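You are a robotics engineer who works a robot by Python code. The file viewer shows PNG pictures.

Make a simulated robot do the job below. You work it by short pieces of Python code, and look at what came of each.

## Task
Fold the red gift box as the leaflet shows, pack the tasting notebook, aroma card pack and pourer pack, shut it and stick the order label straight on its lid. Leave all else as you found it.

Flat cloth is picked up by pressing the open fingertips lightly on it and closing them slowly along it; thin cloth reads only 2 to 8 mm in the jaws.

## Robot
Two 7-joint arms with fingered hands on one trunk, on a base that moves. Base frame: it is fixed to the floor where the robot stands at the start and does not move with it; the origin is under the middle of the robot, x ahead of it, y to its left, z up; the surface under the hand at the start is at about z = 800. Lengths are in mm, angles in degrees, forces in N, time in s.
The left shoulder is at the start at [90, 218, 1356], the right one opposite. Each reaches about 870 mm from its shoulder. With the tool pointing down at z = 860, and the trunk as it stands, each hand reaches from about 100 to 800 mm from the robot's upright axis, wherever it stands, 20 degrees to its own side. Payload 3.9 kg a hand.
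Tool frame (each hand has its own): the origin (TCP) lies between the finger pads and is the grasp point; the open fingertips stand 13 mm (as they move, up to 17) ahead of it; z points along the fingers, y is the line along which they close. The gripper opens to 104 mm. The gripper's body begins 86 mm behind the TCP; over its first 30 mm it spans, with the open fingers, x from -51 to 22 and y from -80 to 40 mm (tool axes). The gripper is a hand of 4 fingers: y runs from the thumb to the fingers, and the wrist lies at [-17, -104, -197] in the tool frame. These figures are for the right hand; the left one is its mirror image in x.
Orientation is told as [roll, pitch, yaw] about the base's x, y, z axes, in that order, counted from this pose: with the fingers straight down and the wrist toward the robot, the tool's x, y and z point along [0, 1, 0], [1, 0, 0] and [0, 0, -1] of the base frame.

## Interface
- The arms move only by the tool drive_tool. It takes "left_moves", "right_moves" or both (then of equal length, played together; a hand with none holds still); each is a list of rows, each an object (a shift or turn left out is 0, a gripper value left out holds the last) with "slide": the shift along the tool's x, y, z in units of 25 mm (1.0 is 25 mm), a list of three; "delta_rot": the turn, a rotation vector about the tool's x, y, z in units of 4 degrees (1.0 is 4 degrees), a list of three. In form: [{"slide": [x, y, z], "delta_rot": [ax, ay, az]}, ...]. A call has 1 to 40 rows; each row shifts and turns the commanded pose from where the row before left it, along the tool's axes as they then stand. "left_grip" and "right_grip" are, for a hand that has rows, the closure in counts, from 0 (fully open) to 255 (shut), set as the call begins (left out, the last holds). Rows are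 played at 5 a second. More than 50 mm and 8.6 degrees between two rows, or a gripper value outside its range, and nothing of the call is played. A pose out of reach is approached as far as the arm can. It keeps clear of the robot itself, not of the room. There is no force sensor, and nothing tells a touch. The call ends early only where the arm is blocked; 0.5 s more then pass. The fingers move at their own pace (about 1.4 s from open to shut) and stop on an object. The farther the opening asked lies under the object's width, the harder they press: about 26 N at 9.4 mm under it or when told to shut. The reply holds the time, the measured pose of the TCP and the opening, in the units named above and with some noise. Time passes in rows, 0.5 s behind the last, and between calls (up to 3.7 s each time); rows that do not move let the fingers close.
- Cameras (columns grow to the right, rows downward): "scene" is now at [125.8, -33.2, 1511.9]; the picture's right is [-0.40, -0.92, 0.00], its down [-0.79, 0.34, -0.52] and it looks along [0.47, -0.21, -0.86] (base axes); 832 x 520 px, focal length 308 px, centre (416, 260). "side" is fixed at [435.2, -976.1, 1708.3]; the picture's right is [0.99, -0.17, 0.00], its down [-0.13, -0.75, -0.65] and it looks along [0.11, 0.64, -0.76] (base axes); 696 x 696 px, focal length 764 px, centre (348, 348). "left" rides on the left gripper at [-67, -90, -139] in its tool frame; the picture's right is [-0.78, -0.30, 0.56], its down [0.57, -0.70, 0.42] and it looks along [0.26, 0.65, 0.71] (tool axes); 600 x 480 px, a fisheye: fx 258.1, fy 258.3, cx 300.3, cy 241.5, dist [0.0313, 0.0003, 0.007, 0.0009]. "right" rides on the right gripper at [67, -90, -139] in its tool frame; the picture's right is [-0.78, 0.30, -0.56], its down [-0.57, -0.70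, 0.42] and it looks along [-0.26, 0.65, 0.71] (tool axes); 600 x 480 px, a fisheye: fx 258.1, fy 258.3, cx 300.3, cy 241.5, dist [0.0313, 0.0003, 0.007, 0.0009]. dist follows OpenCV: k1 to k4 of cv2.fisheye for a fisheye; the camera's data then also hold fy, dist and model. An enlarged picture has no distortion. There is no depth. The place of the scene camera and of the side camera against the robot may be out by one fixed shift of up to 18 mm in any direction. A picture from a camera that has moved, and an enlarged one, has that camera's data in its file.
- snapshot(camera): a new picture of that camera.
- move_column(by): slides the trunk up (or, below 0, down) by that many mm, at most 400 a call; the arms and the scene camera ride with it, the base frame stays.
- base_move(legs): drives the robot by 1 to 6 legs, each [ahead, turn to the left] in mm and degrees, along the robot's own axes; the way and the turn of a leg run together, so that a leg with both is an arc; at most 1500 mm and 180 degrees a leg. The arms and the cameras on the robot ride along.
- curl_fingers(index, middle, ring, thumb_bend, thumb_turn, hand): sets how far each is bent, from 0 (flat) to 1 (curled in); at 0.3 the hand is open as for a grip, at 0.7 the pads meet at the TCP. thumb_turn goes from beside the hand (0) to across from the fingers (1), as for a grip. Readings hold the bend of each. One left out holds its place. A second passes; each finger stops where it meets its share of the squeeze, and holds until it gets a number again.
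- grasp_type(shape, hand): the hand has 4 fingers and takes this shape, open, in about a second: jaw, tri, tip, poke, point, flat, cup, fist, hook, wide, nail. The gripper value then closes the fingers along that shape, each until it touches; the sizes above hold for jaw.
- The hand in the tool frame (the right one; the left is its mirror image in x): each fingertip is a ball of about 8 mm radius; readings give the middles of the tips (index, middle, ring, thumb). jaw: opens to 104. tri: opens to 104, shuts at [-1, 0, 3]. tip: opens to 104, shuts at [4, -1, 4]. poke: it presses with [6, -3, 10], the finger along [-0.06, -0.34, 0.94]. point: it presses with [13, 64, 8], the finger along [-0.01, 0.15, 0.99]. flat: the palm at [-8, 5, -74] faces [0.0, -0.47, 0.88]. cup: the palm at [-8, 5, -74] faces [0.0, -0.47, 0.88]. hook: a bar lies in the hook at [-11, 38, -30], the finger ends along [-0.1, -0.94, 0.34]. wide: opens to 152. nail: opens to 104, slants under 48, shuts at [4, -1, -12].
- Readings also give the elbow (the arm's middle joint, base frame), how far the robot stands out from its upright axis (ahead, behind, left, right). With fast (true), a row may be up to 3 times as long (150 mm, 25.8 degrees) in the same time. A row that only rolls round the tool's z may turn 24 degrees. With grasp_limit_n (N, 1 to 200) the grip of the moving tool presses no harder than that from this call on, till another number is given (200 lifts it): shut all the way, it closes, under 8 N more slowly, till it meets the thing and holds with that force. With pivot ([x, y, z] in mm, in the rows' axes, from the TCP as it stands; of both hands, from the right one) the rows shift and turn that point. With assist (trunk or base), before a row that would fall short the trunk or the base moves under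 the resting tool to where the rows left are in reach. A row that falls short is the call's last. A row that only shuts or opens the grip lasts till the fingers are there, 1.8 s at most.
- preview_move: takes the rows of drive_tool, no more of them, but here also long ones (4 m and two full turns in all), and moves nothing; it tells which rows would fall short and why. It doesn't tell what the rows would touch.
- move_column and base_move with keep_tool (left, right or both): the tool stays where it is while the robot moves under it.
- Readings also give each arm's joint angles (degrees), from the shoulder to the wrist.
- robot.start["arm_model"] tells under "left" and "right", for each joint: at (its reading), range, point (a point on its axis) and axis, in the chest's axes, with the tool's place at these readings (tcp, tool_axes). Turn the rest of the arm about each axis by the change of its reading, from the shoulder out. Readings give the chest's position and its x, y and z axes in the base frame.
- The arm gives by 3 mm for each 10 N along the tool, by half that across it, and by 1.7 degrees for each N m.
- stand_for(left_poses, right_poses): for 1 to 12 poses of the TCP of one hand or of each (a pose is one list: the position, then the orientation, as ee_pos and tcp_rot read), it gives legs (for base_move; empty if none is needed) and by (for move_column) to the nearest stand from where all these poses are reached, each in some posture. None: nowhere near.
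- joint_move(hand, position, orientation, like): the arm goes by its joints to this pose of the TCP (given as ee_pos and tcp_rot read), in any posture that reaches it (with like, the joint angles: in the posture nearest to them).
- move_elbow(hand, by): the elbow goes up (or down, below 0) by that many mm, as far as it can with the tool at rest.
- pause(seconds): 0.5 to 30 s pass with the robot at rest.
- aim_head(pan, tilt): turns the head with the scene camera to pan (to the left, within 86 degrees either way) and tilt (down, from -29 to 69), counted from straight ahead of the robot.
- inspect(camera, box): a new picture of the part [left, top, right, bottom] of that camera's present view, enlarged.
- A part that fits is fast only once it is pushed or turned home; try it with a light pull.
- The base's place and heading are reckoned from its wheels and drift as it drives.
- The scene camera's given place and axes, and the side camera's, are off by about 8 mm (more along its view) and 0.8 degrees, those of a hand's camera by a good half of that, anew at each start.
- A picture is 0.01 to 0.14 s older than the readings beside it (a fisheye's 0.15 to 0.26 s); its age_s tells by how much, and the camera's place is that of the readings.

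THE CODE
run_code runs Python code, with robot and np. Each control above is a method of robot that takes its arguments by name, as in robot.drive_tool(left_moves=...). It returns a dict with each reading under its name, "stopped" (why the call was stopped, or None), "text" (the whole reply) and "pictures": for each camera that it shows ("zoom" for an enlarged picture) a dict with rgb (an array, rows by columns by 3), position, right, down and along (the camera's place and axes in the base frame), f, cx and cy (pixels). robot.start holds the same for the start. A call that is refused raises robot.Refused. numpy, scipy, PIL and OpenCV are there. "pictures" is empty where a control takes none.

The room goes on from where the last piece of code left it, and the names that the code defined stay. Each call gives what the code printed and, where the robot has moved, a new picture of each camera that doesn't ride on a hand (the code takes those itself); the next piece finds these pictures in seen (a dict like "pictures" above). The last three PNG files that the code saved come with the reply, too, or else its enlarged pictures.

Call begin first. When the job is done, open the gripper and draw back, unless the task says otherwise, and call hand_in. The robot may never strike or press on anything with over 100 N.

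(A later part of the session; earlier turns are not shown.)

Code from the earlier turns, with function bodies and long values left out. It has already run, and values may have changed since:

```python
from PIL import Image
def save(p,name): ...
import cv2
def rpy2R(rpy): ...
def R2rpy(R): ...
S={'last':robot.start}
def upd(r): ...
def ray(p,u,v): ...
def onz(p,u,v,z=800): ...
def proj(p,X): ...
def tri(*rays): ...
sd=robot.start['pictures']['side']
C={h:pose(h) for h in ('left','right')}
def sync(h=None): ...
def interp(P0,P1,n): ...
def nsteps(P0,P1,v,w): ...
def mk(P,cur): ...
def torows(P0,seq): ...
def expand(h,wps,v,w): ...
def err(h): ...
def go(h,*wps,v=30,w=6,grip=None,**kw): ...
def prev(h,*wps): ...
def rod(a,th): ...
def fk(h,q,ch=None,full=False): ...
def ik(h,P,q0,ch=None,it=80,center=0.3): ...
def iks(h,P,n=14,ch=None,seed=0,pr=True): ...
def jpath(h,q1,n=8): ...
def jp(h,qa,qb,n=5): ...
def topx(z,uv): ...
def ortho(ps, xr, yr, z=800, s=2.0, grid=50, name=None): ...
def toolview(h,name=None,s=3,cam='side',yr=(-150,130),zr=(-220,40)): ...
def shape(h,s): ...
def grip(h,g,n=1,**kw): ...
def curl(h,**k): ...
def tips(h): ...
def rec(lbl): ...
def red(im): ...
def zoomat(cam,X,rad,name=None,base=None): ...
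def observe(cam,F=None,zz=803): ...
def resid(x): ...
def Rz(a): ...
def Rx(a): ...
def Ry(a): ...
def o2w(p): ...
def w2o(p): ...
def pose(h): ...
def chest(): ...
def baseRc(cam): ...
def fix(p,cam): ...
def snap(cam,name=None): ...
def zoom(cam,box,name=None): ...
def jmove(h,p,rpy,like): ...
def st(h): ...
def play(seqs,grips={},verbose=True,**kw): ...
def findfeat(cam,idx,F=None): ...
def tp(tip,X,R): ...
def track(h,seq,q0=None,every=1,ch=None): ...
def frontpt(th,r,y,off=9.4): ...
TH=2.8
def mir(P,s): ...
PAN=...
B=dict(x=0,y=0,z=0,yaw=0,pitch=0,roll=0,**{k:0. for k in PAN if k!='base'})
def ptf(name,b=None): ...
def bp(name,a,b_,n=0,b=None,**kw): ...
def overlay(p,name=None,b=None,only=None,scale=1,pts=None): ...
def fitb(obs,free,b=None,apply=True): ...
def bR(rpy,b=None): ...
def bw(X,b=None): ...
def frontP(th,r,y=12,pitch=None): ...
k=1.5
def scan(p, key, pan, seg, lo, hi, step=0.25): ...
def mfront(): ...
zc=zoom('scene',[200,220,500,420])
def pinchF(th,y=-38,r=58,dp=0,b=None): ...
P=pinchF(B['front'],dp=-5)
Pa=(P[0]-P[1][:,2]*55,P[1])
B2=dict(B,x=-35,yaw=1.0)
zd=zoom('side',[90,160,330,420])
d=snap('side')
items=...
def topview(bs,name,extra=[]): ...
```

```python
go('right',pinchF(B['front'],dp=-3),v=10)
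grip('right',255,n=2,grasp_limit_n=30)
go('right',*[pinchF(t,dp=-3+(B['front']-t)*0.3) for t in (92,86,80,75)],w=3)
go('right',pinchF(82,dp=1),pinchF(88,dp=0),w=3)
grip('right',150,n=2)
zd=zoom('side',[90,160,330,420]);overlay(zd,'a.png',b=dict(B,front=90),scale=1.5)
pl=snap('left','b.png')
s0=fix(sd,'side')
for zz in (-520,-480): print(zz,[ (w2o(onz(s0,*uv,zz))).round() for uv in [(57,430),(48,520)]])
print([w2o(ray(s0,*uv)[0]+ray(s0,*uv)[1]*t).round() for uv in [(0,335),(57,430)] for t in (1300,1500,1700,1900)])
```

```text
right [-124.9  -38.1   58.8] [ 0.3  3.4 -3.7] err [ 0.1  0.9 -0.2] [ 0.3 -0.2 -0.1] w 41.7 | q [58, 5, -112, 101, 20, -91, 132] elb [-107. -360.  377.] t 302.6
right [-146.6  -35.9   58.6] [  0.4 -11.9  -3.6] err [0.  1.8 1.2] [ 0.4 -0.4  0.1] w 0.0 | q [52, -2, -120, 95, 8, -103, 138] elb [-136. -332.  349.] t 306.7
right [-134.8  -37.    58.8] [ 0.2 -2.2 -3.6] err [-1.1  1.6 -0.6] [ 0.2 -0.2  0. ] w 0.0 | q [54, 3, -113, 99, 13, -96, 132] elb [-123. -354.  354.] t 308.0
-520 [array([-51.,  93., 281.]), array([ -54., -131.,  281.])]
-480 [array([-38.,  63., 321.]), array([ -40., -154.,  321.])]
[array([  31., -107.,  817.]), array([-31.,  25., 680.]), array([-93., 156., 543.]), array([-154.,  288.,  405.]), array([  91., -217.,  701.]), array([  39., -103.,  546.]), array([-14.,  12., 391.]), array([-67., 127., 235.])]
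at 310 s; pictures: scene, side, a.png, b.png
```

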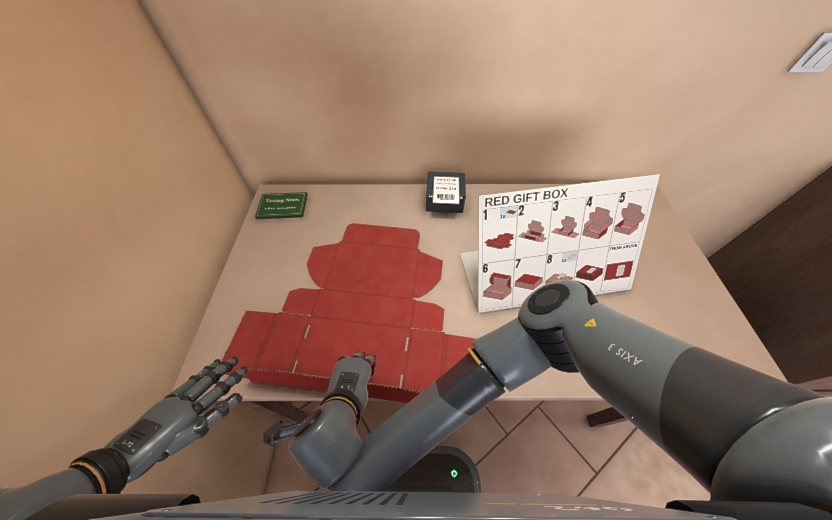

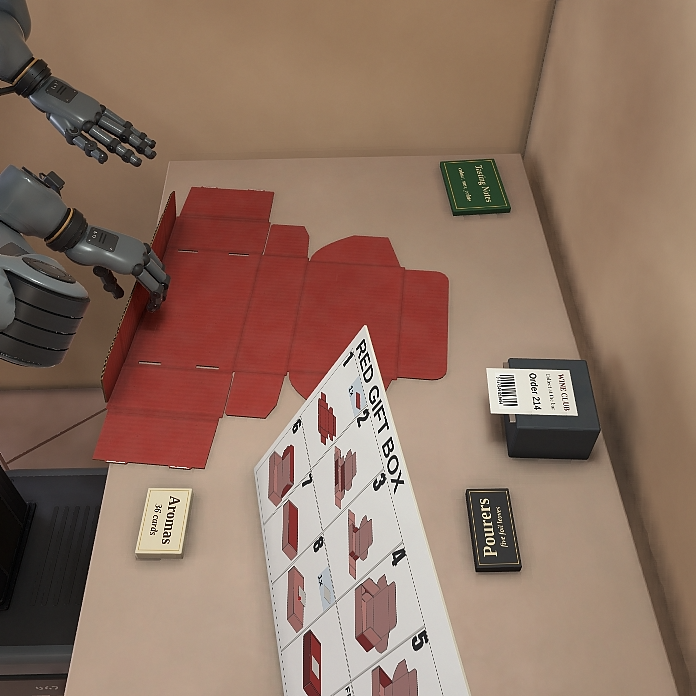

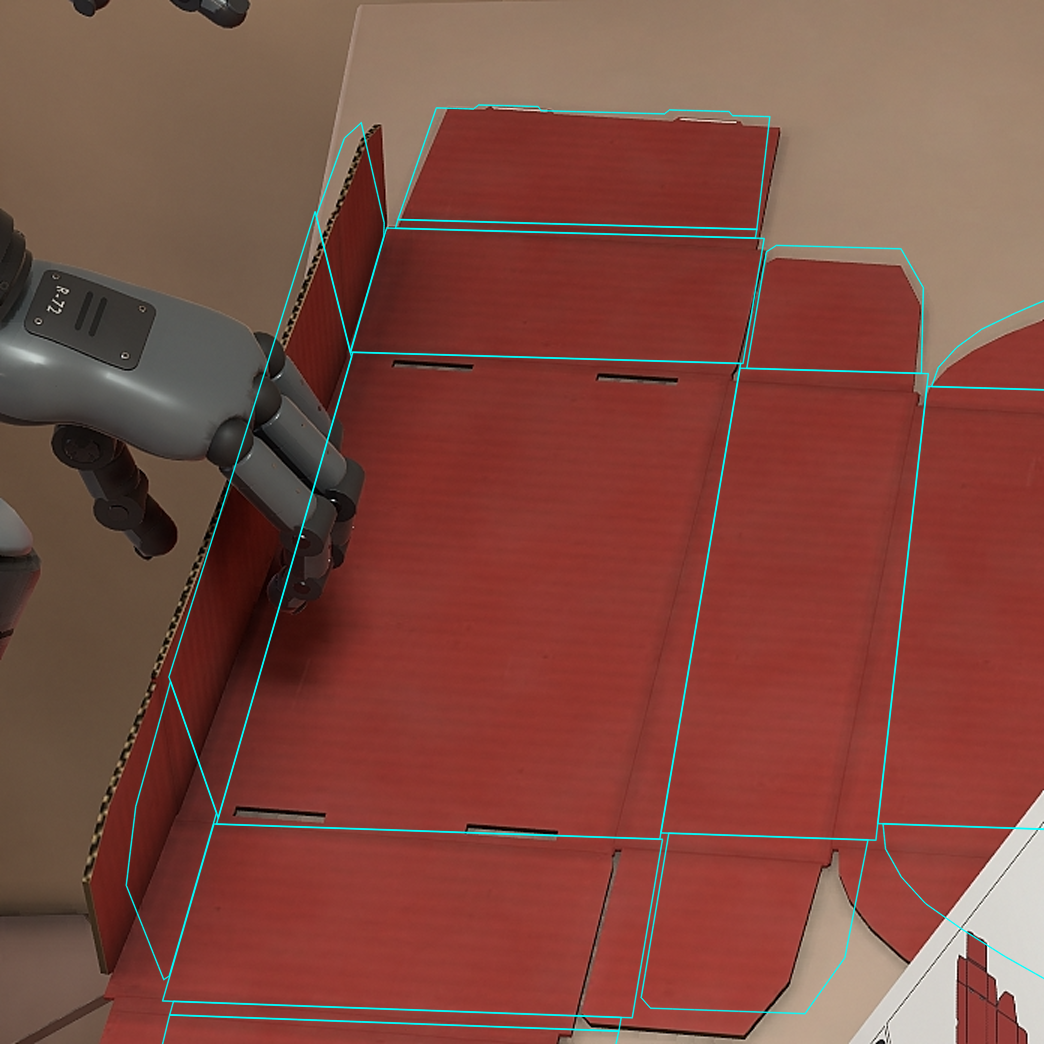

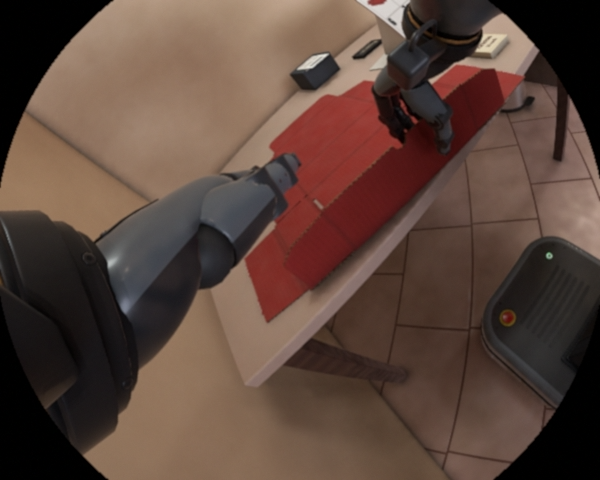

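```python
fitb([(zd,(445/k,109/k),('inL',-78.5,299,1.4)),(zd,(780/k,127/k),('inL',78.5,299,1.4)),(zd,(236/k,807/k),('base',-62,-122.5,1.4)),(zd,(558/k,828/k),('base',62,-122.5,1.4)),(zd,(87/k,881/k),('feR',-147.5,-208.5,0)),(zd,(380/k,125/k),('feL',-147.5,208.5,0))],['x','y','yaw','front'])
go('right',(C['right'][0]+[0,0,65],None))
shape('right','tri');grip('right',150,n=2);print(S['last']['right_fingertips'])
P=pinchF(B['front'],y=-28,r=64)
go('right',(P[0]+[0,0,50],P[1]),P,v=15)
grip('right',255,n=2,grasp_limit_n=30);print(S['last']['right_fingertips'])
def bi(b0,b1,t): 
    b=dict(b0)
    for k_ in b1: b[k_]=b0[k_]+(b1[k_]-b0[k_])*t
    return b
B1=dict(B,x=-25,y=5,yaw=25)
go('right',*[pinchF(B['front'],y=-28,r=64,b=bi(B,B1,t)) for t in np.linspace(0.1,1,10)],v=10,w=3)
print(S['last']['right_fingertips'])
zc=snap('scene');overlay(zc,'a.png',b=B1,scale=1.5);
```

```text
{'x': -55.0, 'y': -9.8, 'yaw': -6.6, 'front': 96.5} res [1.6 0.8 0.3 1.  1.1 0.5]
right [-135.2  -38.3  122. ] [ 0.2 -2.2 -3.7] err [-1.5  0.2 -2.4] [ 0.2 -0.2 -0.1] w 41.1 | q [56, 6, -107, 110, 16, -104, 129] elb [-106. -361.  372.] t 310.7
[[9.1, 28.7, 4.3], [-10.8, 29.3, 4.0], [-29.6, -7.5, -53.9], [-0.3, -29.3, 3.7]]
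right [-135.6  -28.1   65.2] [-0.1  6.2 -6.5] err [-0.6  0.7  0.2] [-0.1 -0.3  0.1] w 42.0 | q [52, 4, -107, 99, 20, -94, 128] elb [-125. -363.  353.] t 315.1
[[7.3, 4.1, 3.9], [-11.2, 3.9, 2.9], [-29.8, -7.5, -58.0], [0.3, -8.9, 2.1]]
right [-84.7 -50.5  63.7] [ 0.   6.2 24.7] err [-1.5  2.5 -1.3] [ 0.1 -0.3 -0.3] w 0.0 | q [64, 17, -112, 105, 17, -68, 106] elb [ -80. -408.  414.] t 321.9
[[7.6, 5.0, 3.6], [-11.1, 1.5, 2.8], [-29.2, -4.8, -63.6], [0.3, -8.9, 2.1]]
at 322 s; pictures: scene, side, a.png
```

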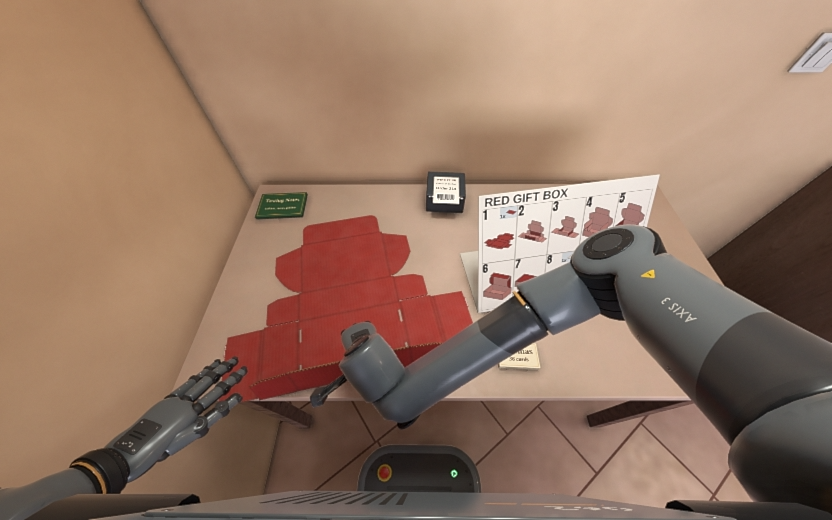

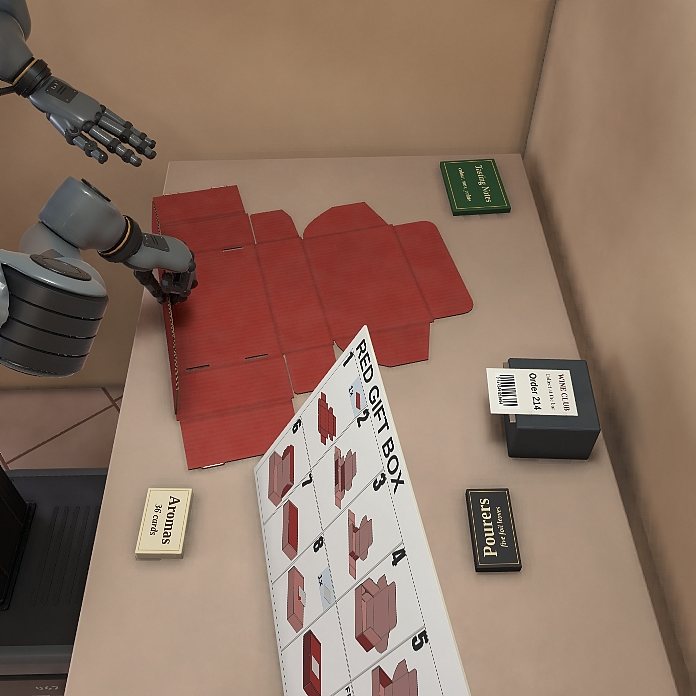

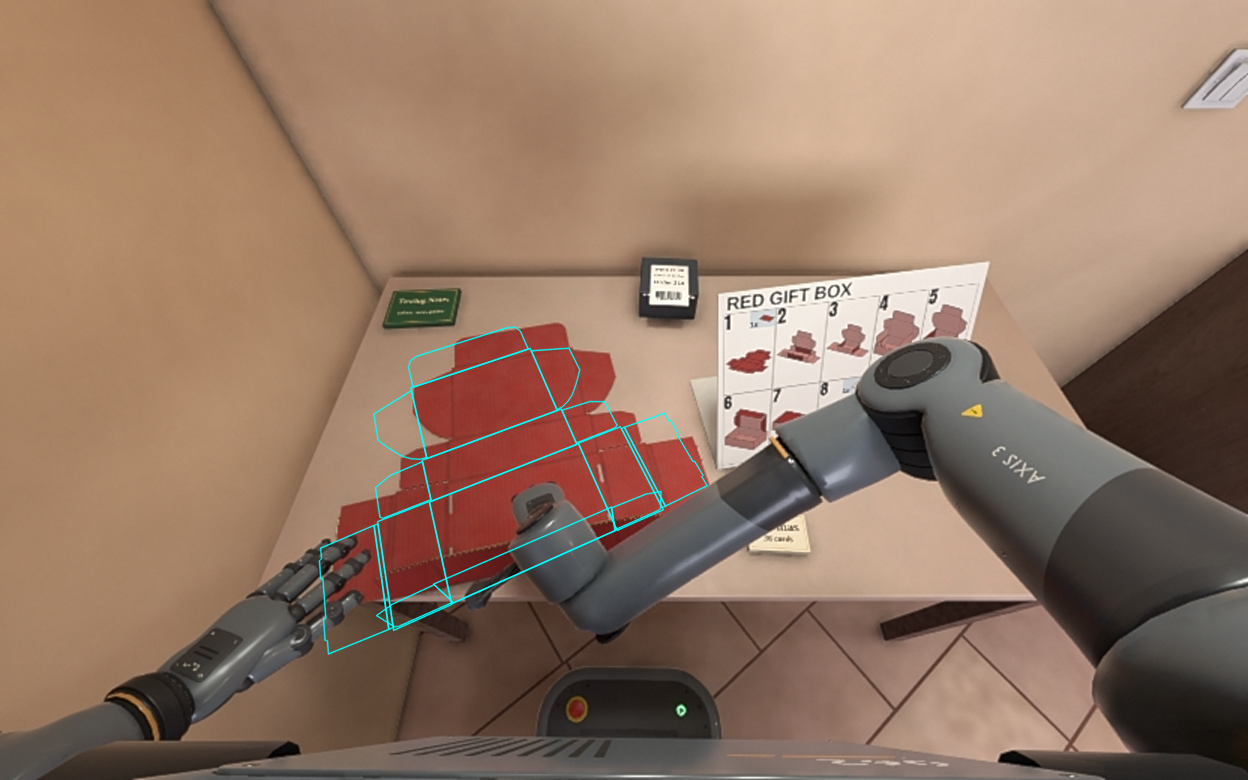

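```python
def lag():
    f=np.array(S['last']['right_fingertips']);return np.degrees(np.arctan2(f[0,1]-f[1,1],f[0,0]-f[1,0]))
def dragP(b,lead,y=-28,r=64,th=96):
    p,R=pinchF(th,y=y,r=r,b=b);return (p,Rz(lead)@R)
Ba=dict(B,x=-21,y=0,yaw=15);Bb=dict(B,x=-30,y=12,yaw=30);Bc=dict(B,x=-25,y=0,yaw=60)
go('right',*[dragP(bi(Ba,Bb,t),10) for t in np.linspace(0.2,1,5)],v=10,w=3);print(lag())
go('right',*[dragP(bi(Bb,Bc,t),10) for t in np.linspace(0.1,1,10)],v=10,w=3);print(lag())
zc=snap('scene');overlay(zc,'a.png',b=Bc,scale=1.5);
```

```text
right [-83.4 -49.6  64.9] [ 0.   6.  39.6] err [-0.   1.6 -0.1] [-0.   0.  -0.4] w 0.0 | q [67, 19, -114, 106, 16, -57, 97] elb [ -70. -418.  433.] t 324.0
15.172915345525261
right [-40.2 -79.5  64.2] [-0.3  5.9 69.6] err [-0.5  1.9 -0.8] [-0.  -0.3 -0.4] w 0.0 | q [79, 26, -122, 102, 19, -26, 75] elb [ -50. -435.  494.] t 327.1
11.624395724348924
at 327 s; pictures: scene, side, a.png
```

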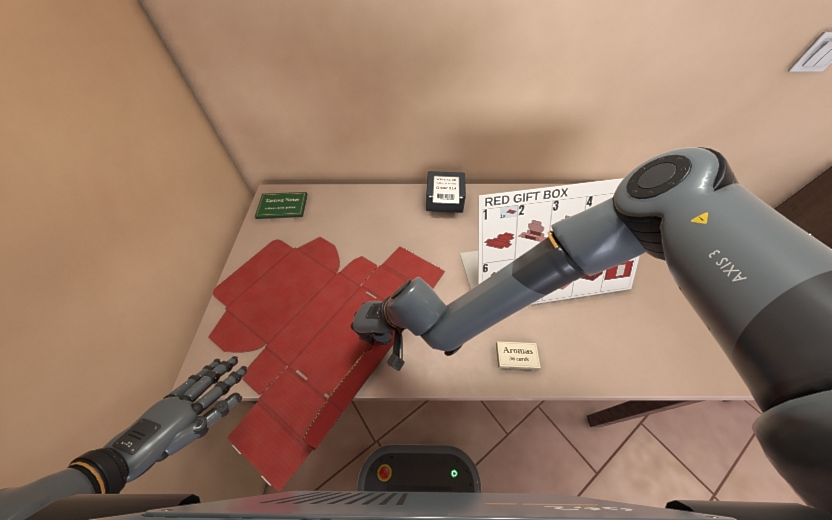

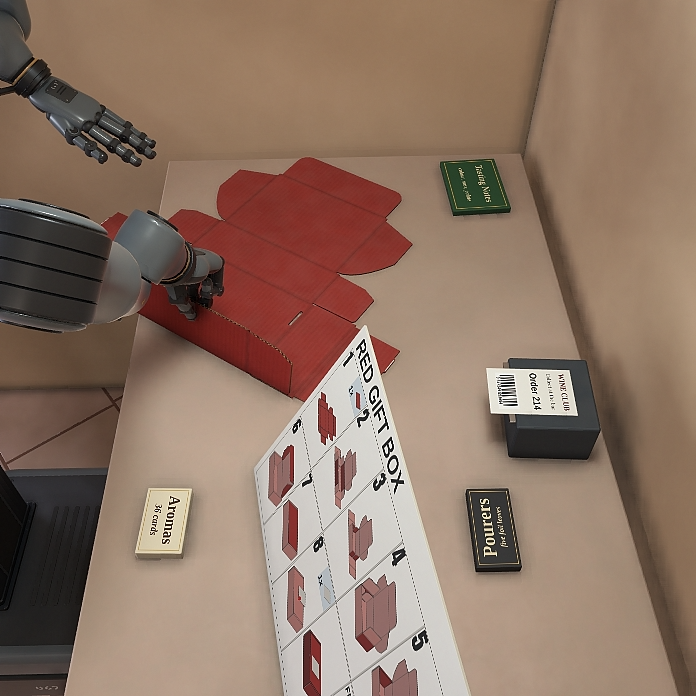

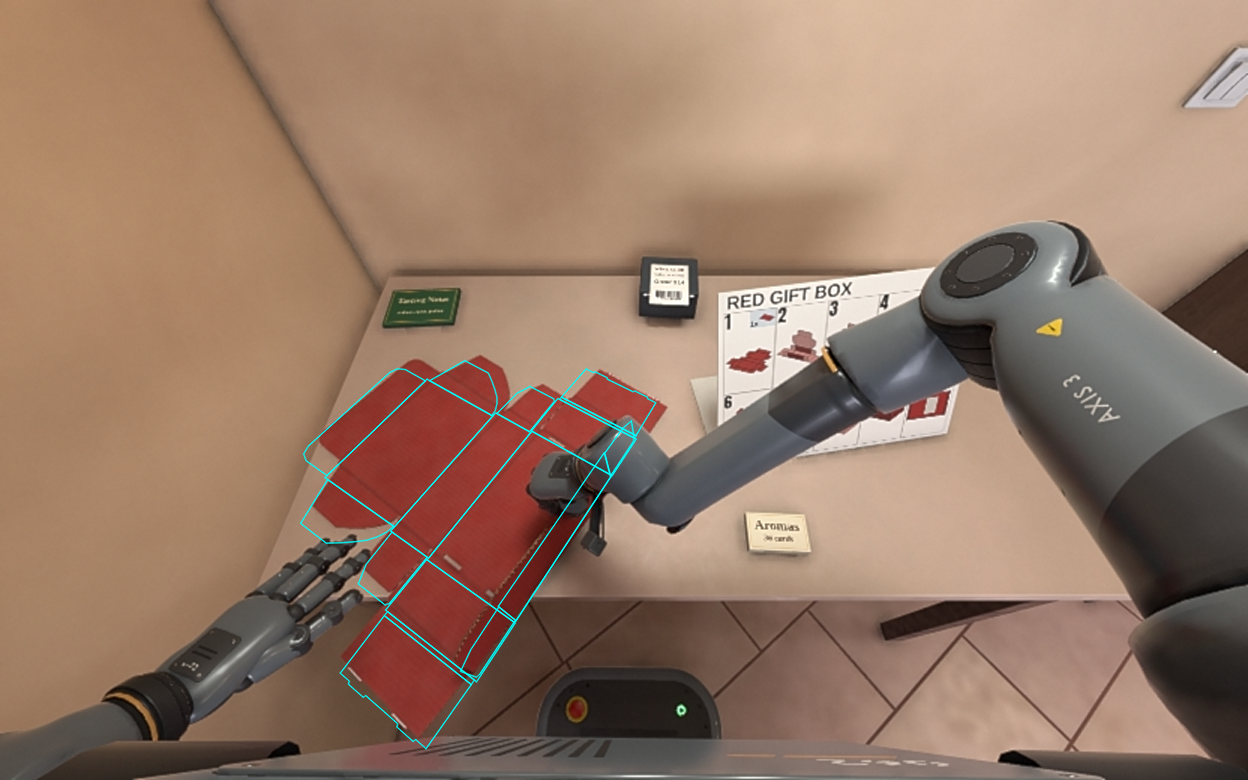

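```python
Bd=dict(B,x=-22,y=-28,yaw=78);Be=dict(B,x=-20,y=-40,yaw=100)
go('right',*([dragP(bi(Bc,Bd,t),10+3*t) for t in np.linspace(0.15,1,7)]+[dragP(bi(Bd,Be,t),13) for t in np.linspace(0.12,1,8)]),v=10,w=3);print(lag())
go('right',dragP(Be,3),w=3);print(lag())
grip('right',140,n=2)
go('right',(C['right'][0]+[0,0,60],None),([-40,-190,170],[0,0,75]))
zd=zoom('side',[40,140,400,420]);overlay(zd,'a.png',b=Be,scale=1.5)
zc=zoom('scene',[150,240,480,480]);overlay(zc,'b.png',b=Be,scale=1.5);
```

```text
right [  20.9 -109.5   65. ] [ -0.2   6.1 112.9] err [-0.2  2.2 -0. ] [-0.  -0.2 -0.1] w 0.0 | q [93, 15, -140, 80, 19, 23, 56] elb [ -45. -365.  545.] t 330.7
11.624395724348924
right [  19.9 -110.4   64.7] [ -0.4   6.1 103. ] err [-1.2  1.4 -0.3] [-0.  -0.4  0. ] w 0.0 | q [92, 18, -138, 84, 21, 15, 59] elb [ -43. -384.  546.] t 331.9
2.656147203957119
right [ -40.9 -187.9  168.8] [-0.2  0.2 75. ] err [-0.9  2.1 -1.2] [-0.2 -0.1 -0. ] w 47.0 | q [87, 58, -126, 127, 12, -15, 65] elb [ -96. -565.  584.] t 335.9
at 336 s; pictures: scene, side, a.png, b.png
```

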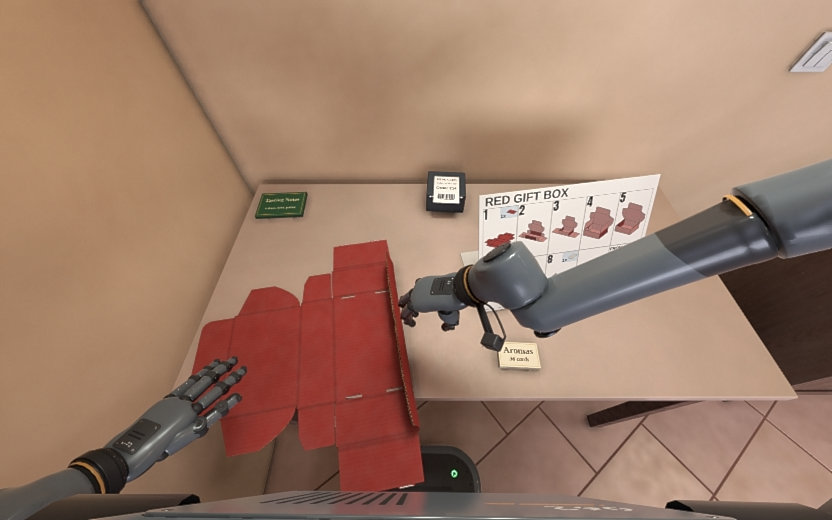

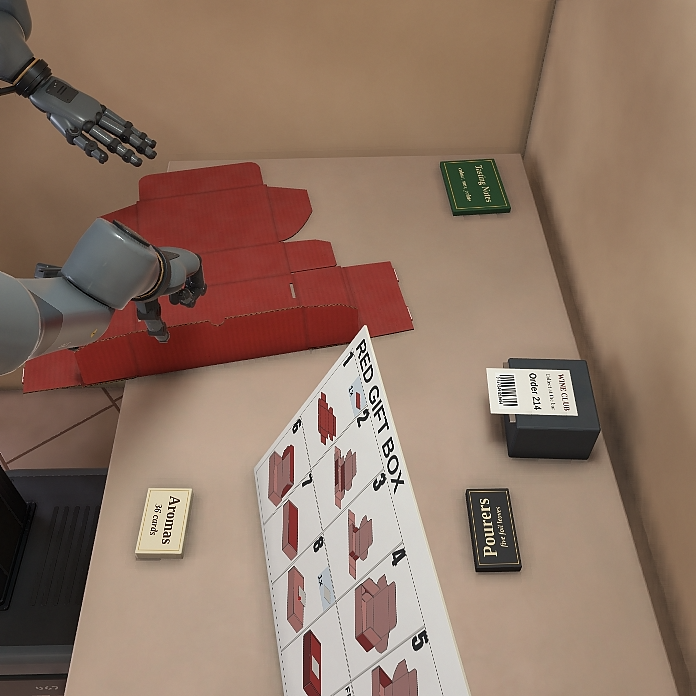

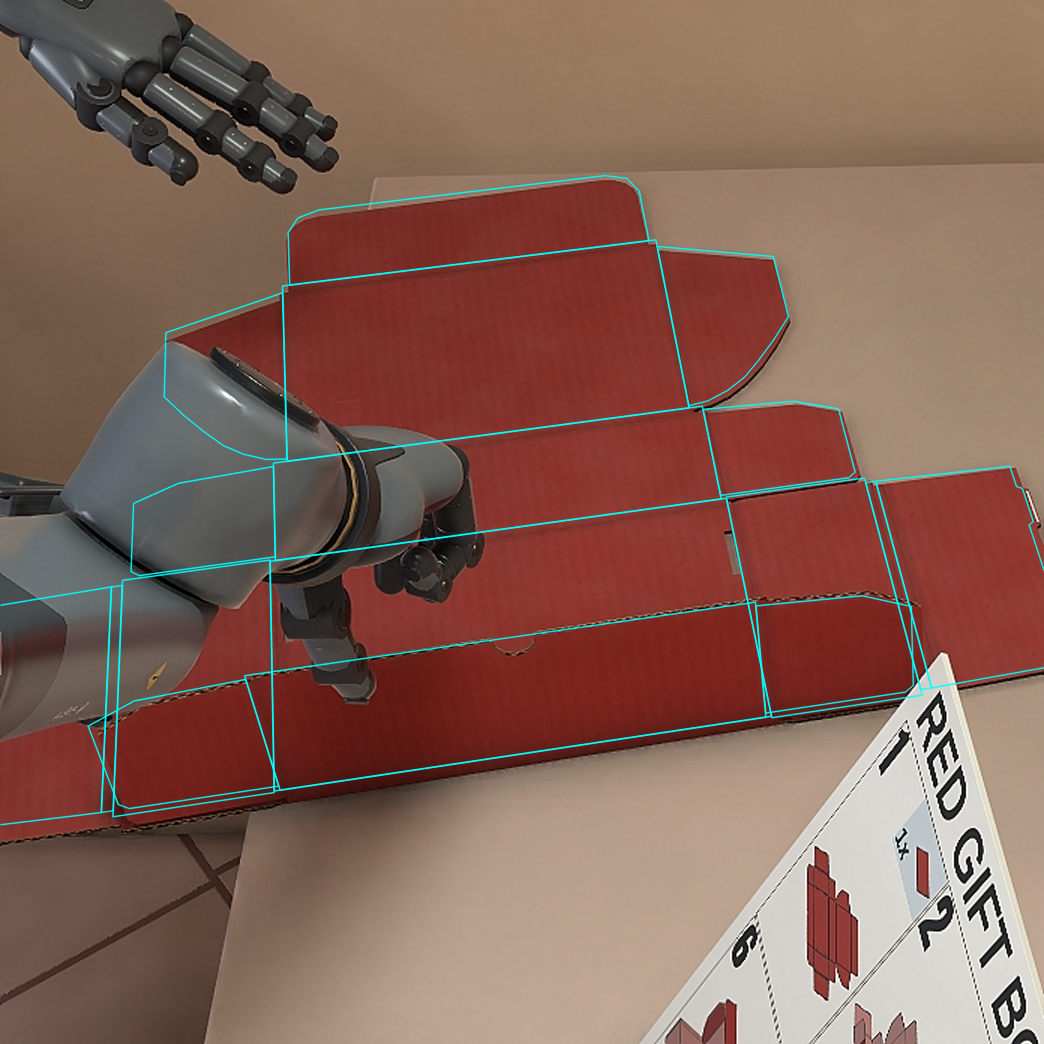

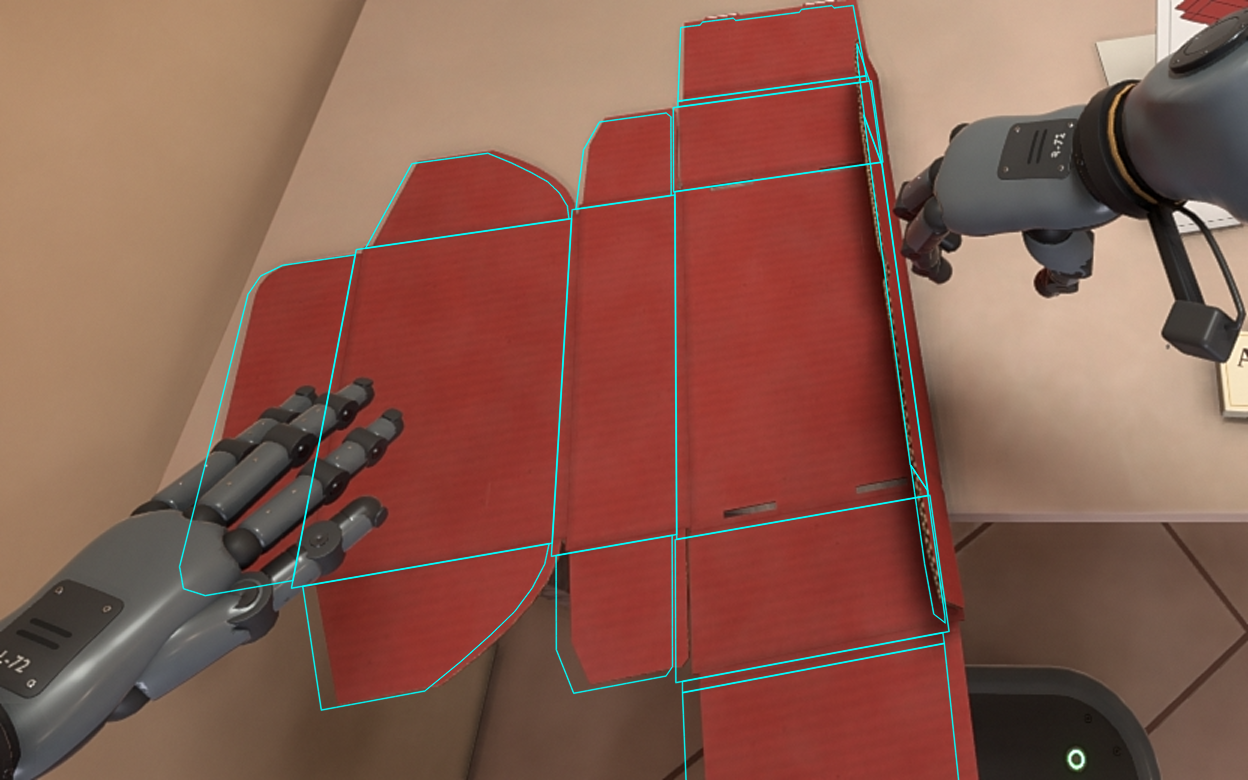

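```python
B.update(Be)
fitb([(zc,(337/k,700/k),('duL',299,192.5,1.4)),(zc,(590/k,685/k),('beL',147.5,208.5,1.4)),(zc,(417/k,161/k),('duR',299,-192.5,1.4)),(zc,(686/k,23/k),('inR',78.5,-299,1.4)),(zd,(774/k,260/k),('duR',299,-192.5,1.4)),(zd,(1017/k,468/k),('inR',78.5,-299,1.4)),(zd,(534/k,635/k),('front',-165.5,-10,0)),(zd,(494/k,641/k),('front',-165.5,10,0))],['x','y','yaw','front'])
from matplotlib.path import Path as MP
def arc(a,b,L,bulge,n=7):
    a=np.array(a,float);b=np.array(b,float);c=np.linalg.norm(b-a);u=(b-a)/c
    w=np.array(bulge,float);w=w-u*(w@u);w/=np.linalg.norm(w)
    ph=np.interp(min(c/L,1),(np.sinc(np.linspace(0,0.95,60)))[::-1],np.linspace(0,0.95,60)[::-1]*np.pi);ph=max(ph,1e-3)
    r=L/(2*ph) if c<L else c/(2*np.sin(ph));t=np.linspace(-ph,ph,n)
    return (a+b)/2+np.outer(np.sin(t)/np.sin(ph)*c/2,u)+np.outer(r*(np.cos(t)-np.cos(ph)),w)
def handsph(h,ft=None):
    sg=1 if h=='right' else -1;ft=np.array(S['last'][h+'_fingertips'] if ft is None else ft,float)*[sg,1,1]
    L=[('wrist',(-17,-104,-197),50),('wrist',(-17,-82,-168),40),('flange',(-17,-55,-134),34),('cam',(67,-90,-139),22),('cam',(40,-72,-138),12)]
    for t in np.linspace(0,1,5):
        for xx in (-36,-13,10): L.append(('palm',(xx,-42+74*t,-117+35*t),14))
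    for i,kn in enumerate([(13,36,-80),(-11,40,-82),(-35,34,-76)]):
        d=ft[i]-kn;A=arc(kn,ft[i],[88,93,88][i],np.cross(d,[1,0,0]))
        for j,p in enumerate(A): L.append((['idx','mid','ring'][i]+('tip' if j==6 else ''),p,8.3 if j==6 else 9))
    d=ft[3]-[3,-22,-95];A=arc((3,-22,-95),ft[3],105,-np.cross(d,[1,0,0]))
    for j,p in enumerate(A): L.append(('th'+('tip' if j==6 else ''),p,[14,15,14,12,10,9,8.3][j]))
    return [l[0] for l in L],np.array([l[1] for l in L],float)*[sg,1,1],np.array([l[2] for l in L],float)
def polydist(Q,poly):
    P=np.array(poly,float);A=P;Bq=np.roll(P,-1,0);d=Bq-A
    t=np.clip(((Q[:,None,:2]-A)*d).sum(2)/(d*d).sum(1),0,1);dd=np.linalg.norm(Q[:,None,:2]-A-t[...,None]*d,axis=2).min(1)
    y=Q[:,1][:,None];cr=((A[:,1]>y)!=(Bq[:,1]>y))&(Q[:,0][:,None]<(Bq[:,0]-A[:,0])*(y-A[:,1])/np.where(d[:,1]==0,1e-9,d[:,1])+A[:,0])
    dd[cr.sum(1)%2==1]=0
    return np.hypot(dd,Q[:,2])
LF0=np.array([57,-318,0.]);LFu=np.array([78,-431,0.]);LFu/=np.linalg.norm(LFu);LFv=np.array([150,25,267.]);LFv-=LFu*(LFv@LFu);LFv/=np.linalg.norm(LFv);LFR=np.c_[LFu,LFv,np.cross(LFu,LFv)]
def envdist(X):
    tx=np.maximum(-146-X[:,0],0);tz=np.maximum(np.maximum(X[:,2],-90-X[:,2]),0)
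    return {'table':np.where((tx==0)&(tz==0),X[:,2],np.hypot(tx,tz)),'wall':np.minimum(435-X[:,1],558-X[:,0]),'leaf':polydist((X-LF0)@LFR,[(0,0),(440,0),(440,308),(0,308)])}
def clear(h,P,b=None,ft=None,lim=6,other=None,box=True):
    nm,c,r=handsph(h,ft);X=P[0]+c@P[1].T;D=envdist(X)
    if box:
        for k_ in PAN:
            R,t=ptf(k_,b);D[k_]=polydist((X-t)@R,PAN[k_][3])-TH/2
    if other is not None:
        n2,c2,r2=handsph(other[0],other[2]);X2=other[1][0]+c2@other[1][1].T
        D['other']=(np.linalg.norm(X[:,None]-X2,axis=2)-r2).min(1)
    out={}
    for k_,d_ in D.items():
        d_=d_-r
        for i in np.where(d_<lim)[0]:
            key=nm[i]+'/'+k_;out[key]=min(out.get(key,1e9),int(round(d_[i])))
    return out
curl('left',index=0,middle=0.98,ring=0.98,thumb_bend=0.97,thumb_turn=0.83);print(S['last']['left_fingertips'],S['last']['left_bend'])
for q_ in [(166,128),(84.5,128),(150,118),(150,112)]: print(q_,bp('back',*q_))
```

```text
{'x': -14.3, 'y': -47.1, 'yaw': 100.6, 'front': 102.2} res [2.2 0.6 1.1 1.3 1.  0.3 0.4 0.3]
Traceback (most recent call last):
  File "code51", line 4, in <module>
    from matplotlib.path import Path as MP
ModuleNotFoundError: No module named 'matplotlib'
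at 336 s; pictures: none, as the robot has not moved
```

```python
def arc(a,b,L,bulge,n=7):
    a=np.array(a,float);b=np.array(b,float);c=np.linalg.norm(b-a);u=(b-a)/c
    w=np.array(bulge,float);w=w-u*(w@u);w/=np.linalg.norm(w)
    ph=np.interp(min(c/L,1),(np.sinc(np.linspace(0,0.95,60)))[::-1],np.linspace(0,0.95,60)[::-1]*np.pi);ph=max(ph,1e-3)
    r=c/(2*np.sin(ph));t=np.linspace(-ph,ph,n)
    return (a+b)/2+np.outer(np.sin(t)*r,u)+np.outer(r*(np.cos(t)-np.cos(ph)),w)
def handsph(h,ft=None):
    sg=1 if h=='right' else -1;ft=np.array(S['last'][h+'_fingertips'] if ft is None else ft,float)*[sg,1,1]
    L=[('wrist',(-17,-104,-197),50),('wrist',(-17,-82,-168),40),('flange',(-17,-55,-134),34),('cam',(67,-90,-139),22),('cam',(40,-72,-138),12)]
    for t in np.linspace(0,1,5):
        for xx in (-36,-13,10): L.append(('palm',(xx,-42+74*t,-117+35*t),14))
    for i,kn in enumerate([(13,33,-80),(-11,37,-82),(-35,31,-76)]):
        d=ft[i]-kn;A=arc(kn,ft[i],[88,95,88][i],np.cross(d,[1,0,0]))
        for j,p in enumerate(A): L.append((['idx','mid','ring'][i]+('tip' if j==6 else ''),p,8.3 if j==6 else 9))
    d=ft[3]-[3,-27,-97];A=arc((3,-27,-97),ft[3],106,-np.cross(d,[1,0,0]))
    for j,p in enumerate(A): L.append(('th'+('tip' if j==6 else ''),p,[14,15,14,12,10,9,8.3][j]))
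    return [l[0] for l in L],np.array([l[1] for l in L],float)*[sg,1,1],np.array([l[2] for l in L],float)
def polydist(Q,poly):
    P=np.array(poly,float);A=P;Bq=np.roll(P,-1,0);d=Bq-A
    t=np.clip(((Q[:,None,:2]-A)*d).sum(2)/(d*d).sum(1),0,1);dd=np.linalg.norm(Q[:,None,:2]-A-t[...,None]*d,axis=2).min(1)
    y=Q[:,1][:,None];cr=((A[:,1]>y)!=(Bq[:,1]>y))&(Q[:,0][:,None]<(Bq[:,0]-A[:,0])*(y-A[:,1])/np.where(d[:,1]==0,1e-9,d[:,1])+A[:,0])
    dd[cr.sum(1)%2==1]=0
    return np.hypot(dd,Q[:,2])
LF0=np.array([57,-318,0.]);LFu=np.array([78,-431,0.]);LFu/=np.linalg.norm(LFu);LFv=np.array([150,25,267.]);LFv-=LFu*(LFv@LFu);LFv/=np.linalg.norm(LFv);LFR=np.c_[LFu,LFv,np.cross(LFu,LFv)]
def envdist(X):
    tx=np.maximum(-146-X[:,0],0);tz=np.maximum(np.maximum(X[:,2],-90-X[:,2]),0)
    return {'table':np.where((tx==0)&(tz==0),np.minimum(X[:,2],0),np.hypot(tx,tz)),'wall':np.minimum(435-X[:,1],558-X[:,0]),'leaf':polydist((X-LF0)@LFR,[(0,0),(440,0),(440,308),(0,308)])}
def clear(h,P,b=None,ft=None,lim=6,other=None,box=True):
    nm,c,r=handsph(h,ft);X=P[0]+c@P[1].T;D=envdist(X)
    if box:
        for k_ in PAN:
            R,t=ptf(k_,b);D[k_]=polydist((X-t)@R,PAN[k_][3])-TH/2
    if other is not None:
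        n2,c2,r2=handsph(other[0],other[2]);X2=other[1][0]+c2@other[1][1].T
        D['other']=(np.linalg.norm(X[:,None]-X2,axis=2)-r2).min(1)
    out={}
    for k_,d_ in D.items():
        d_=d_-r
        for i in np.where(d_<lim)[0]:
            key=nm[i]+'/'+k_;out[key]=min(out.get(key,1e9),int(round(d_[i])))
    return out
def showhand(h,p,name):
    im=p['rgb'].copy();nm,c,r=handsph(h);P=pose(h);X=P[0]+c@P[1].T
    for uv,X_,r_ in zip(proj(p,X),X,r): cv2.circle(im,(int(uv[0]),int(uv[1])),int(r_*p['f']/np.linalg.norm(X_-p['position'])),(0,255,255),1)
    Image.fromarray(im).save(name)
curl('left',index=0,middle=0.98,ring=0.98,thumb_bend=0.97,thumb_turn=0.83);upd(robot.pause(seconds=0.6));print(S['last']['left_fingertips'],S['last']['left_bend'])
for q_ in [(166,128),(84.5,128),(150,118),(150,112)]: print(q_,bp('back',*q_))
showhand('left',zoom('side',[0,20,180,200]),'a.png')
showhand('right',zoom('side',[40,190,240,390]),'b.png')
```

```text
[[-17.0, 97.5, -25.8], [10.9, -6.6, -8.6], [27.6, -13.4, -7.5], [-21.6, 31.4, -29.0]] [0.0, 0.77, 0.77, 0.96, 0.8]
(166, 128) [-170.8   92.4    1.4]
(84.5, 128) [-155.7   12.3    1.4]
(150, 118) [-158.    78.5    1.4]
(150, 112) [-152.1   79.6    1.4]
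at 339 s; pictures: scene, side, a.png, b.png
```

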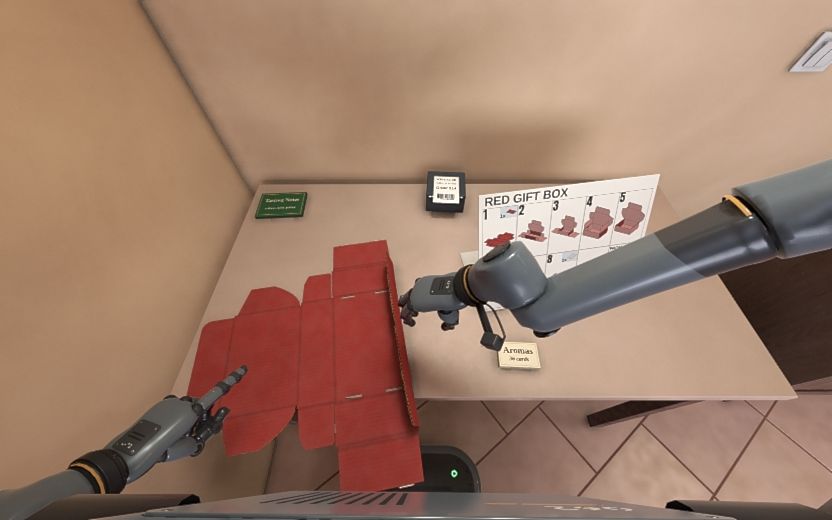

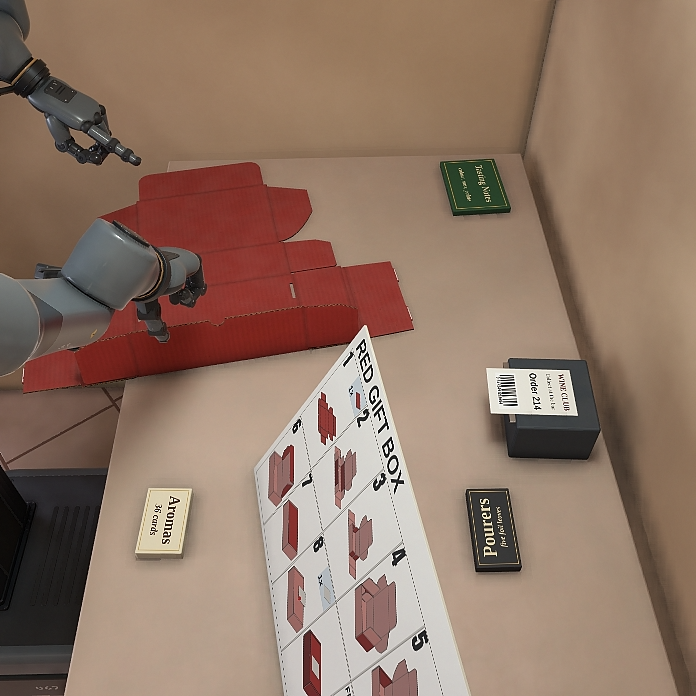

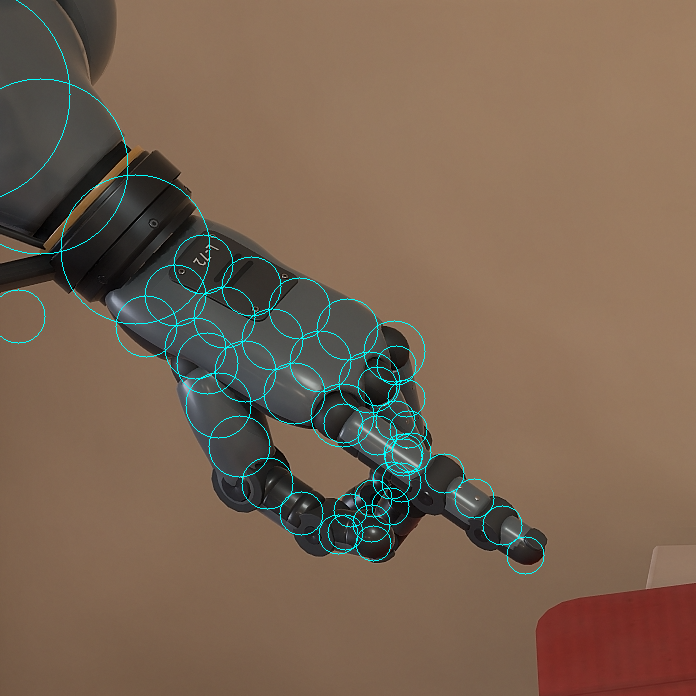

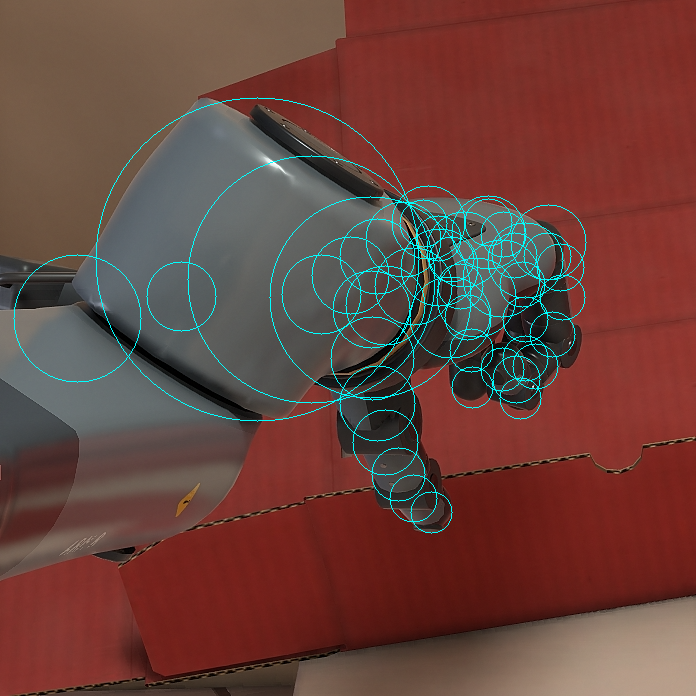

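```python
shape('left','point');curl('left',index=0);print(S['last']['left_fingertips'],S['last']['left_bend'])
shape('right','jaw');curl('right',index=0.35,middle=0.35,ring=0.35,thumb_bend=0.68,thumb_turn=1.0);print(S['last']['right_fingertips'],S['last']['right_bend'])
IDX=np.array(S['last']['left_fingertips'][0])
def backP(th,yb=None,r=None,off=9.7):
    yb=np.interp(th,[0,10,25],[117,117,106]) if yb is None else yb
    r=np.interp(th,[0,25,130],[70,70,56]) if r is None else r
    ps=np.interp(th,[0,30,60,90,130],[3,-12,-25,-35,-35]);ep=np.interp(th,[0,30,60,90,130],[8,5,0,-12,-35])
    return tp(IDX,bp('back',84.5+r,yb,-off,back=th),[0,-(41+ep),ps])
PH=(bw([-85.5,80,14.5]),bR([0,0,0]))
print('hold',clear('right',PH,b=dict(B,back=127),lim=15))
for th in (0,10,20,30,45,60,75,90,110,127):
    print(th,backP(th)[0],clear('left',backP(th),b=dict(B,back=th),other=('right',PH,None)))
ch=(chest()[0]+[0,0,-90],chest()[1])
o=iks('left',backP(0),ch=ch)
for oo in o[:3]:
    track('left',[backP(t) for t in range(0,131,10)],oo[0],every=3,ch=ch);print()
iks('right',PH,ch=ch);
```

```text
[[-16.1, 90.4, -18.1], [11.0, -6.8, -55.6], [29.4, -10.2, -62.2], [-18.9, 30.0, -25.8]] [0.04, 1.0, 1.0, 1.0, 0.87]
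[[11.7, 55.1, 3.7], [-10.5, 53.9, 5.0], [-33.8, 53.2, 1.3], [-0.1, -11.8, 3.1]] [0.33, 0.35, 0.35, 0.69, 1.0]
hold {'idxtip/table': 2, 'midtip/table': 1, 'ringtip/table': 5, 'thtip/table': 3, 'idx/base': 14, 'idxtip/base': 0, 'mid/base': 13, 'midtip/base': -2, 'ringtip/base': 2, 'thtip/base': 7, 'palm/front': 6, 'idx/front': 10, 'mid/front': 14, 'ring/front': 6, 'thtip/front': 5}
0 [-203.6   97.7  -96.1] {'idxtip/table': 4, 'idx/back': -4, 'idxtip/back': 0, 'idx/lid': 5, 'idxtip/lid': 5, 'idx/beL': -7, 'idxtip/beL': 5, 'idx/duL': 3}
10 [-203.8  102.3  -83. ] {'idxtip/table': 4, 'idx/back': -4, 'idxtip/back': 0, 'idx/lid': 4, 'idxtip/lid': 5, 'idx/beL': -6, 'idxtip/beL': 5, 'idx/duL': 2}
20 [-196.   106.3  -70. ] {'idx/back': -3, 'idxtip/back': 0, 'idx/lid': -1, 'idxtip/lid': 5, 'idx/beL': -3, 'idx/duL': -2}
30 [-191.   107.1  -57.7] {'idx/back': -2, 'idxtip/back': 0, 'idx/lid': -1, 'idxtip/lid': 6, 'idx/beL': 0, 'idx/duL': -1}
45 [-189.2  102.9  -41. ] {'idx/back': 0, 'idxtip/back': 0, 'idx/lid': 2, 'idx/beL': 5, 'idx/duL': 3}
60 [-185.9   96.1  -27.6] {'idx/back': 3, 'idxtip/back': 0, 'idx/lid': 5}
75 [-186.6   88.8  -14.3] {'idx/back': 6, 'idxtip/back': 0}
90 [-185.4   81.3   -4.4] {'idxtip/back': 0}
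110 [-191.3   67.8    8.4] {'idxtip/back': 0}
127 [-194.7   57.2   15.9] {'idxtip/back': 0}
[-36.6  44.9 -52.2  95.9  63.   69.3 -36.1] margin 29 elbow [-513.2  218.2  274. ] wrist [-421.1  103.2  -46. ]
[-47.4  30.4 -34.7  92.6  41.6  57.9 -25.5] margin 19 elbow [-564.5  151.6  270.8] wrist [-421.1  103.2  -46. ]
[-51.   20.6 -25.8  89.8  26.4  53.9 -16.4] margin 15 elbow [-579.5  105.3  266.1] wrist [-421.1  103.2  -46. ]
[-15.4  52.7 -77.   75.1 -99.2 -86.7 159.1] margin 13 elbow [-422.6  255.   260.9] wrist [-421.1  103.1  -46. ]
0 [-36.  45. -53.  96.  64.  70. -36.] e0 mg30 el [-511.  220.  274.] wr [-421.  103.  -46.]
3 [-34.  63. -56. 107.  63.  64. -33.] e0 mg32 el [-476.  282.  328.] wr [-397.  168.    4.]
6 [-28.  78. -62. 116.  64.  57. -32.] e0 mg28 el [-432.  317.  378.] wr [-367.  199.   52.]
9 [-21.  92. -64. 131.  74.  43. -38.] e0 mg13 el [-390.  334.  438.] wr [-329.  202.  117.]
12 [-10. 102. -61. 144. 125.  28. -72.] e17 mg0 el [-356.  334.  483.] wr [-299.  165.  180.]
13 [ -2. 103. -62. 144. 149.  26. -89.] e29 mg0 el [-346.  333.  489.] wr [-283.  155.  194.]

0 [-47.  32. -36.  93.  44.  59. -27.] e0 mg19 el [-561.  160.  271.] wr [-421.  103.  -46.]
3 [-45.  53. -41. 104.  48.  54. -25.] e0 mg21 el [-530.  244.  320.] wr [-397.  168.    4.]
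6 [-40.  71. -47. 115.  55.  50. -27.] e0 mg26 el [-475.  301.  372.] wr [-367.  199.   52.]
9 [-32.  89. -52. 130.  71.  39. -36.] e0 mg14 el [-411.  331.  435.] wr [-329.  202.  117.]
12 [-17. 101. -54. 144. 126.  27. -73.] e14 mg0 el [-362.  334.  482.] wr [-299.  164.  181.]
13 [ -7. 102. -56. 144. 150.  25. -90.] e26 mg0 el [-350.  334.  488.] wr [-283.  153.  195.]

0 [-50.  22. -27.  90.  29.  54. -18.] e0 mg16 el [-578.  114.  267.] wr [-421.  103.  -46.]
3 [-51.  42. -31. 102.  33.  49. -16.] e0 mg15 el [-564.  202.  310.] wr [-397.  168.    4.]
6 [-50.  60. -34. 112.  38.  43. -16.] e0 mg16 el [-527.  267.  357.] wr [-367.  199.   52.]
9 [-52.  75. -30. 127.  51.  28. -24.] e0 mg14 el [-488.  305.  413.] wr [-329.  202.  117.]
12 [-64.  46.  -9. 142.  47. -20. -33.] e0 mg2 el [-593.  210.  372.] wr [-300.  157.  184.]
13 [-63.  41. -11. 144.  35. -31. -26.] e1 mg0 el [-599.  189.  354.] wr [-288.  141.  201.]

[  34.4   41.8  -65.1   99.2 -101.4   51.1  127.7] margin 44 elbow [-173.6 -555.   274.2] wrist [ -41.4 -245.5  211. ]
[ 24.9  39.1 -63.  119.2  57.6 -59.4 -32. ] margin 25 elbow [-212.3 -551.7  242.5] wrist [ -41.4 -245.5  211. ]
[ 104.2   22.7 -131.9  101.7 -138.3   -9.7 -133.1] margin 15 elbow [ -45.9 -380.8  527.4] wrist [ -41.4 -245.5  211. ]
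at 343 s; pictures: scene, side
```

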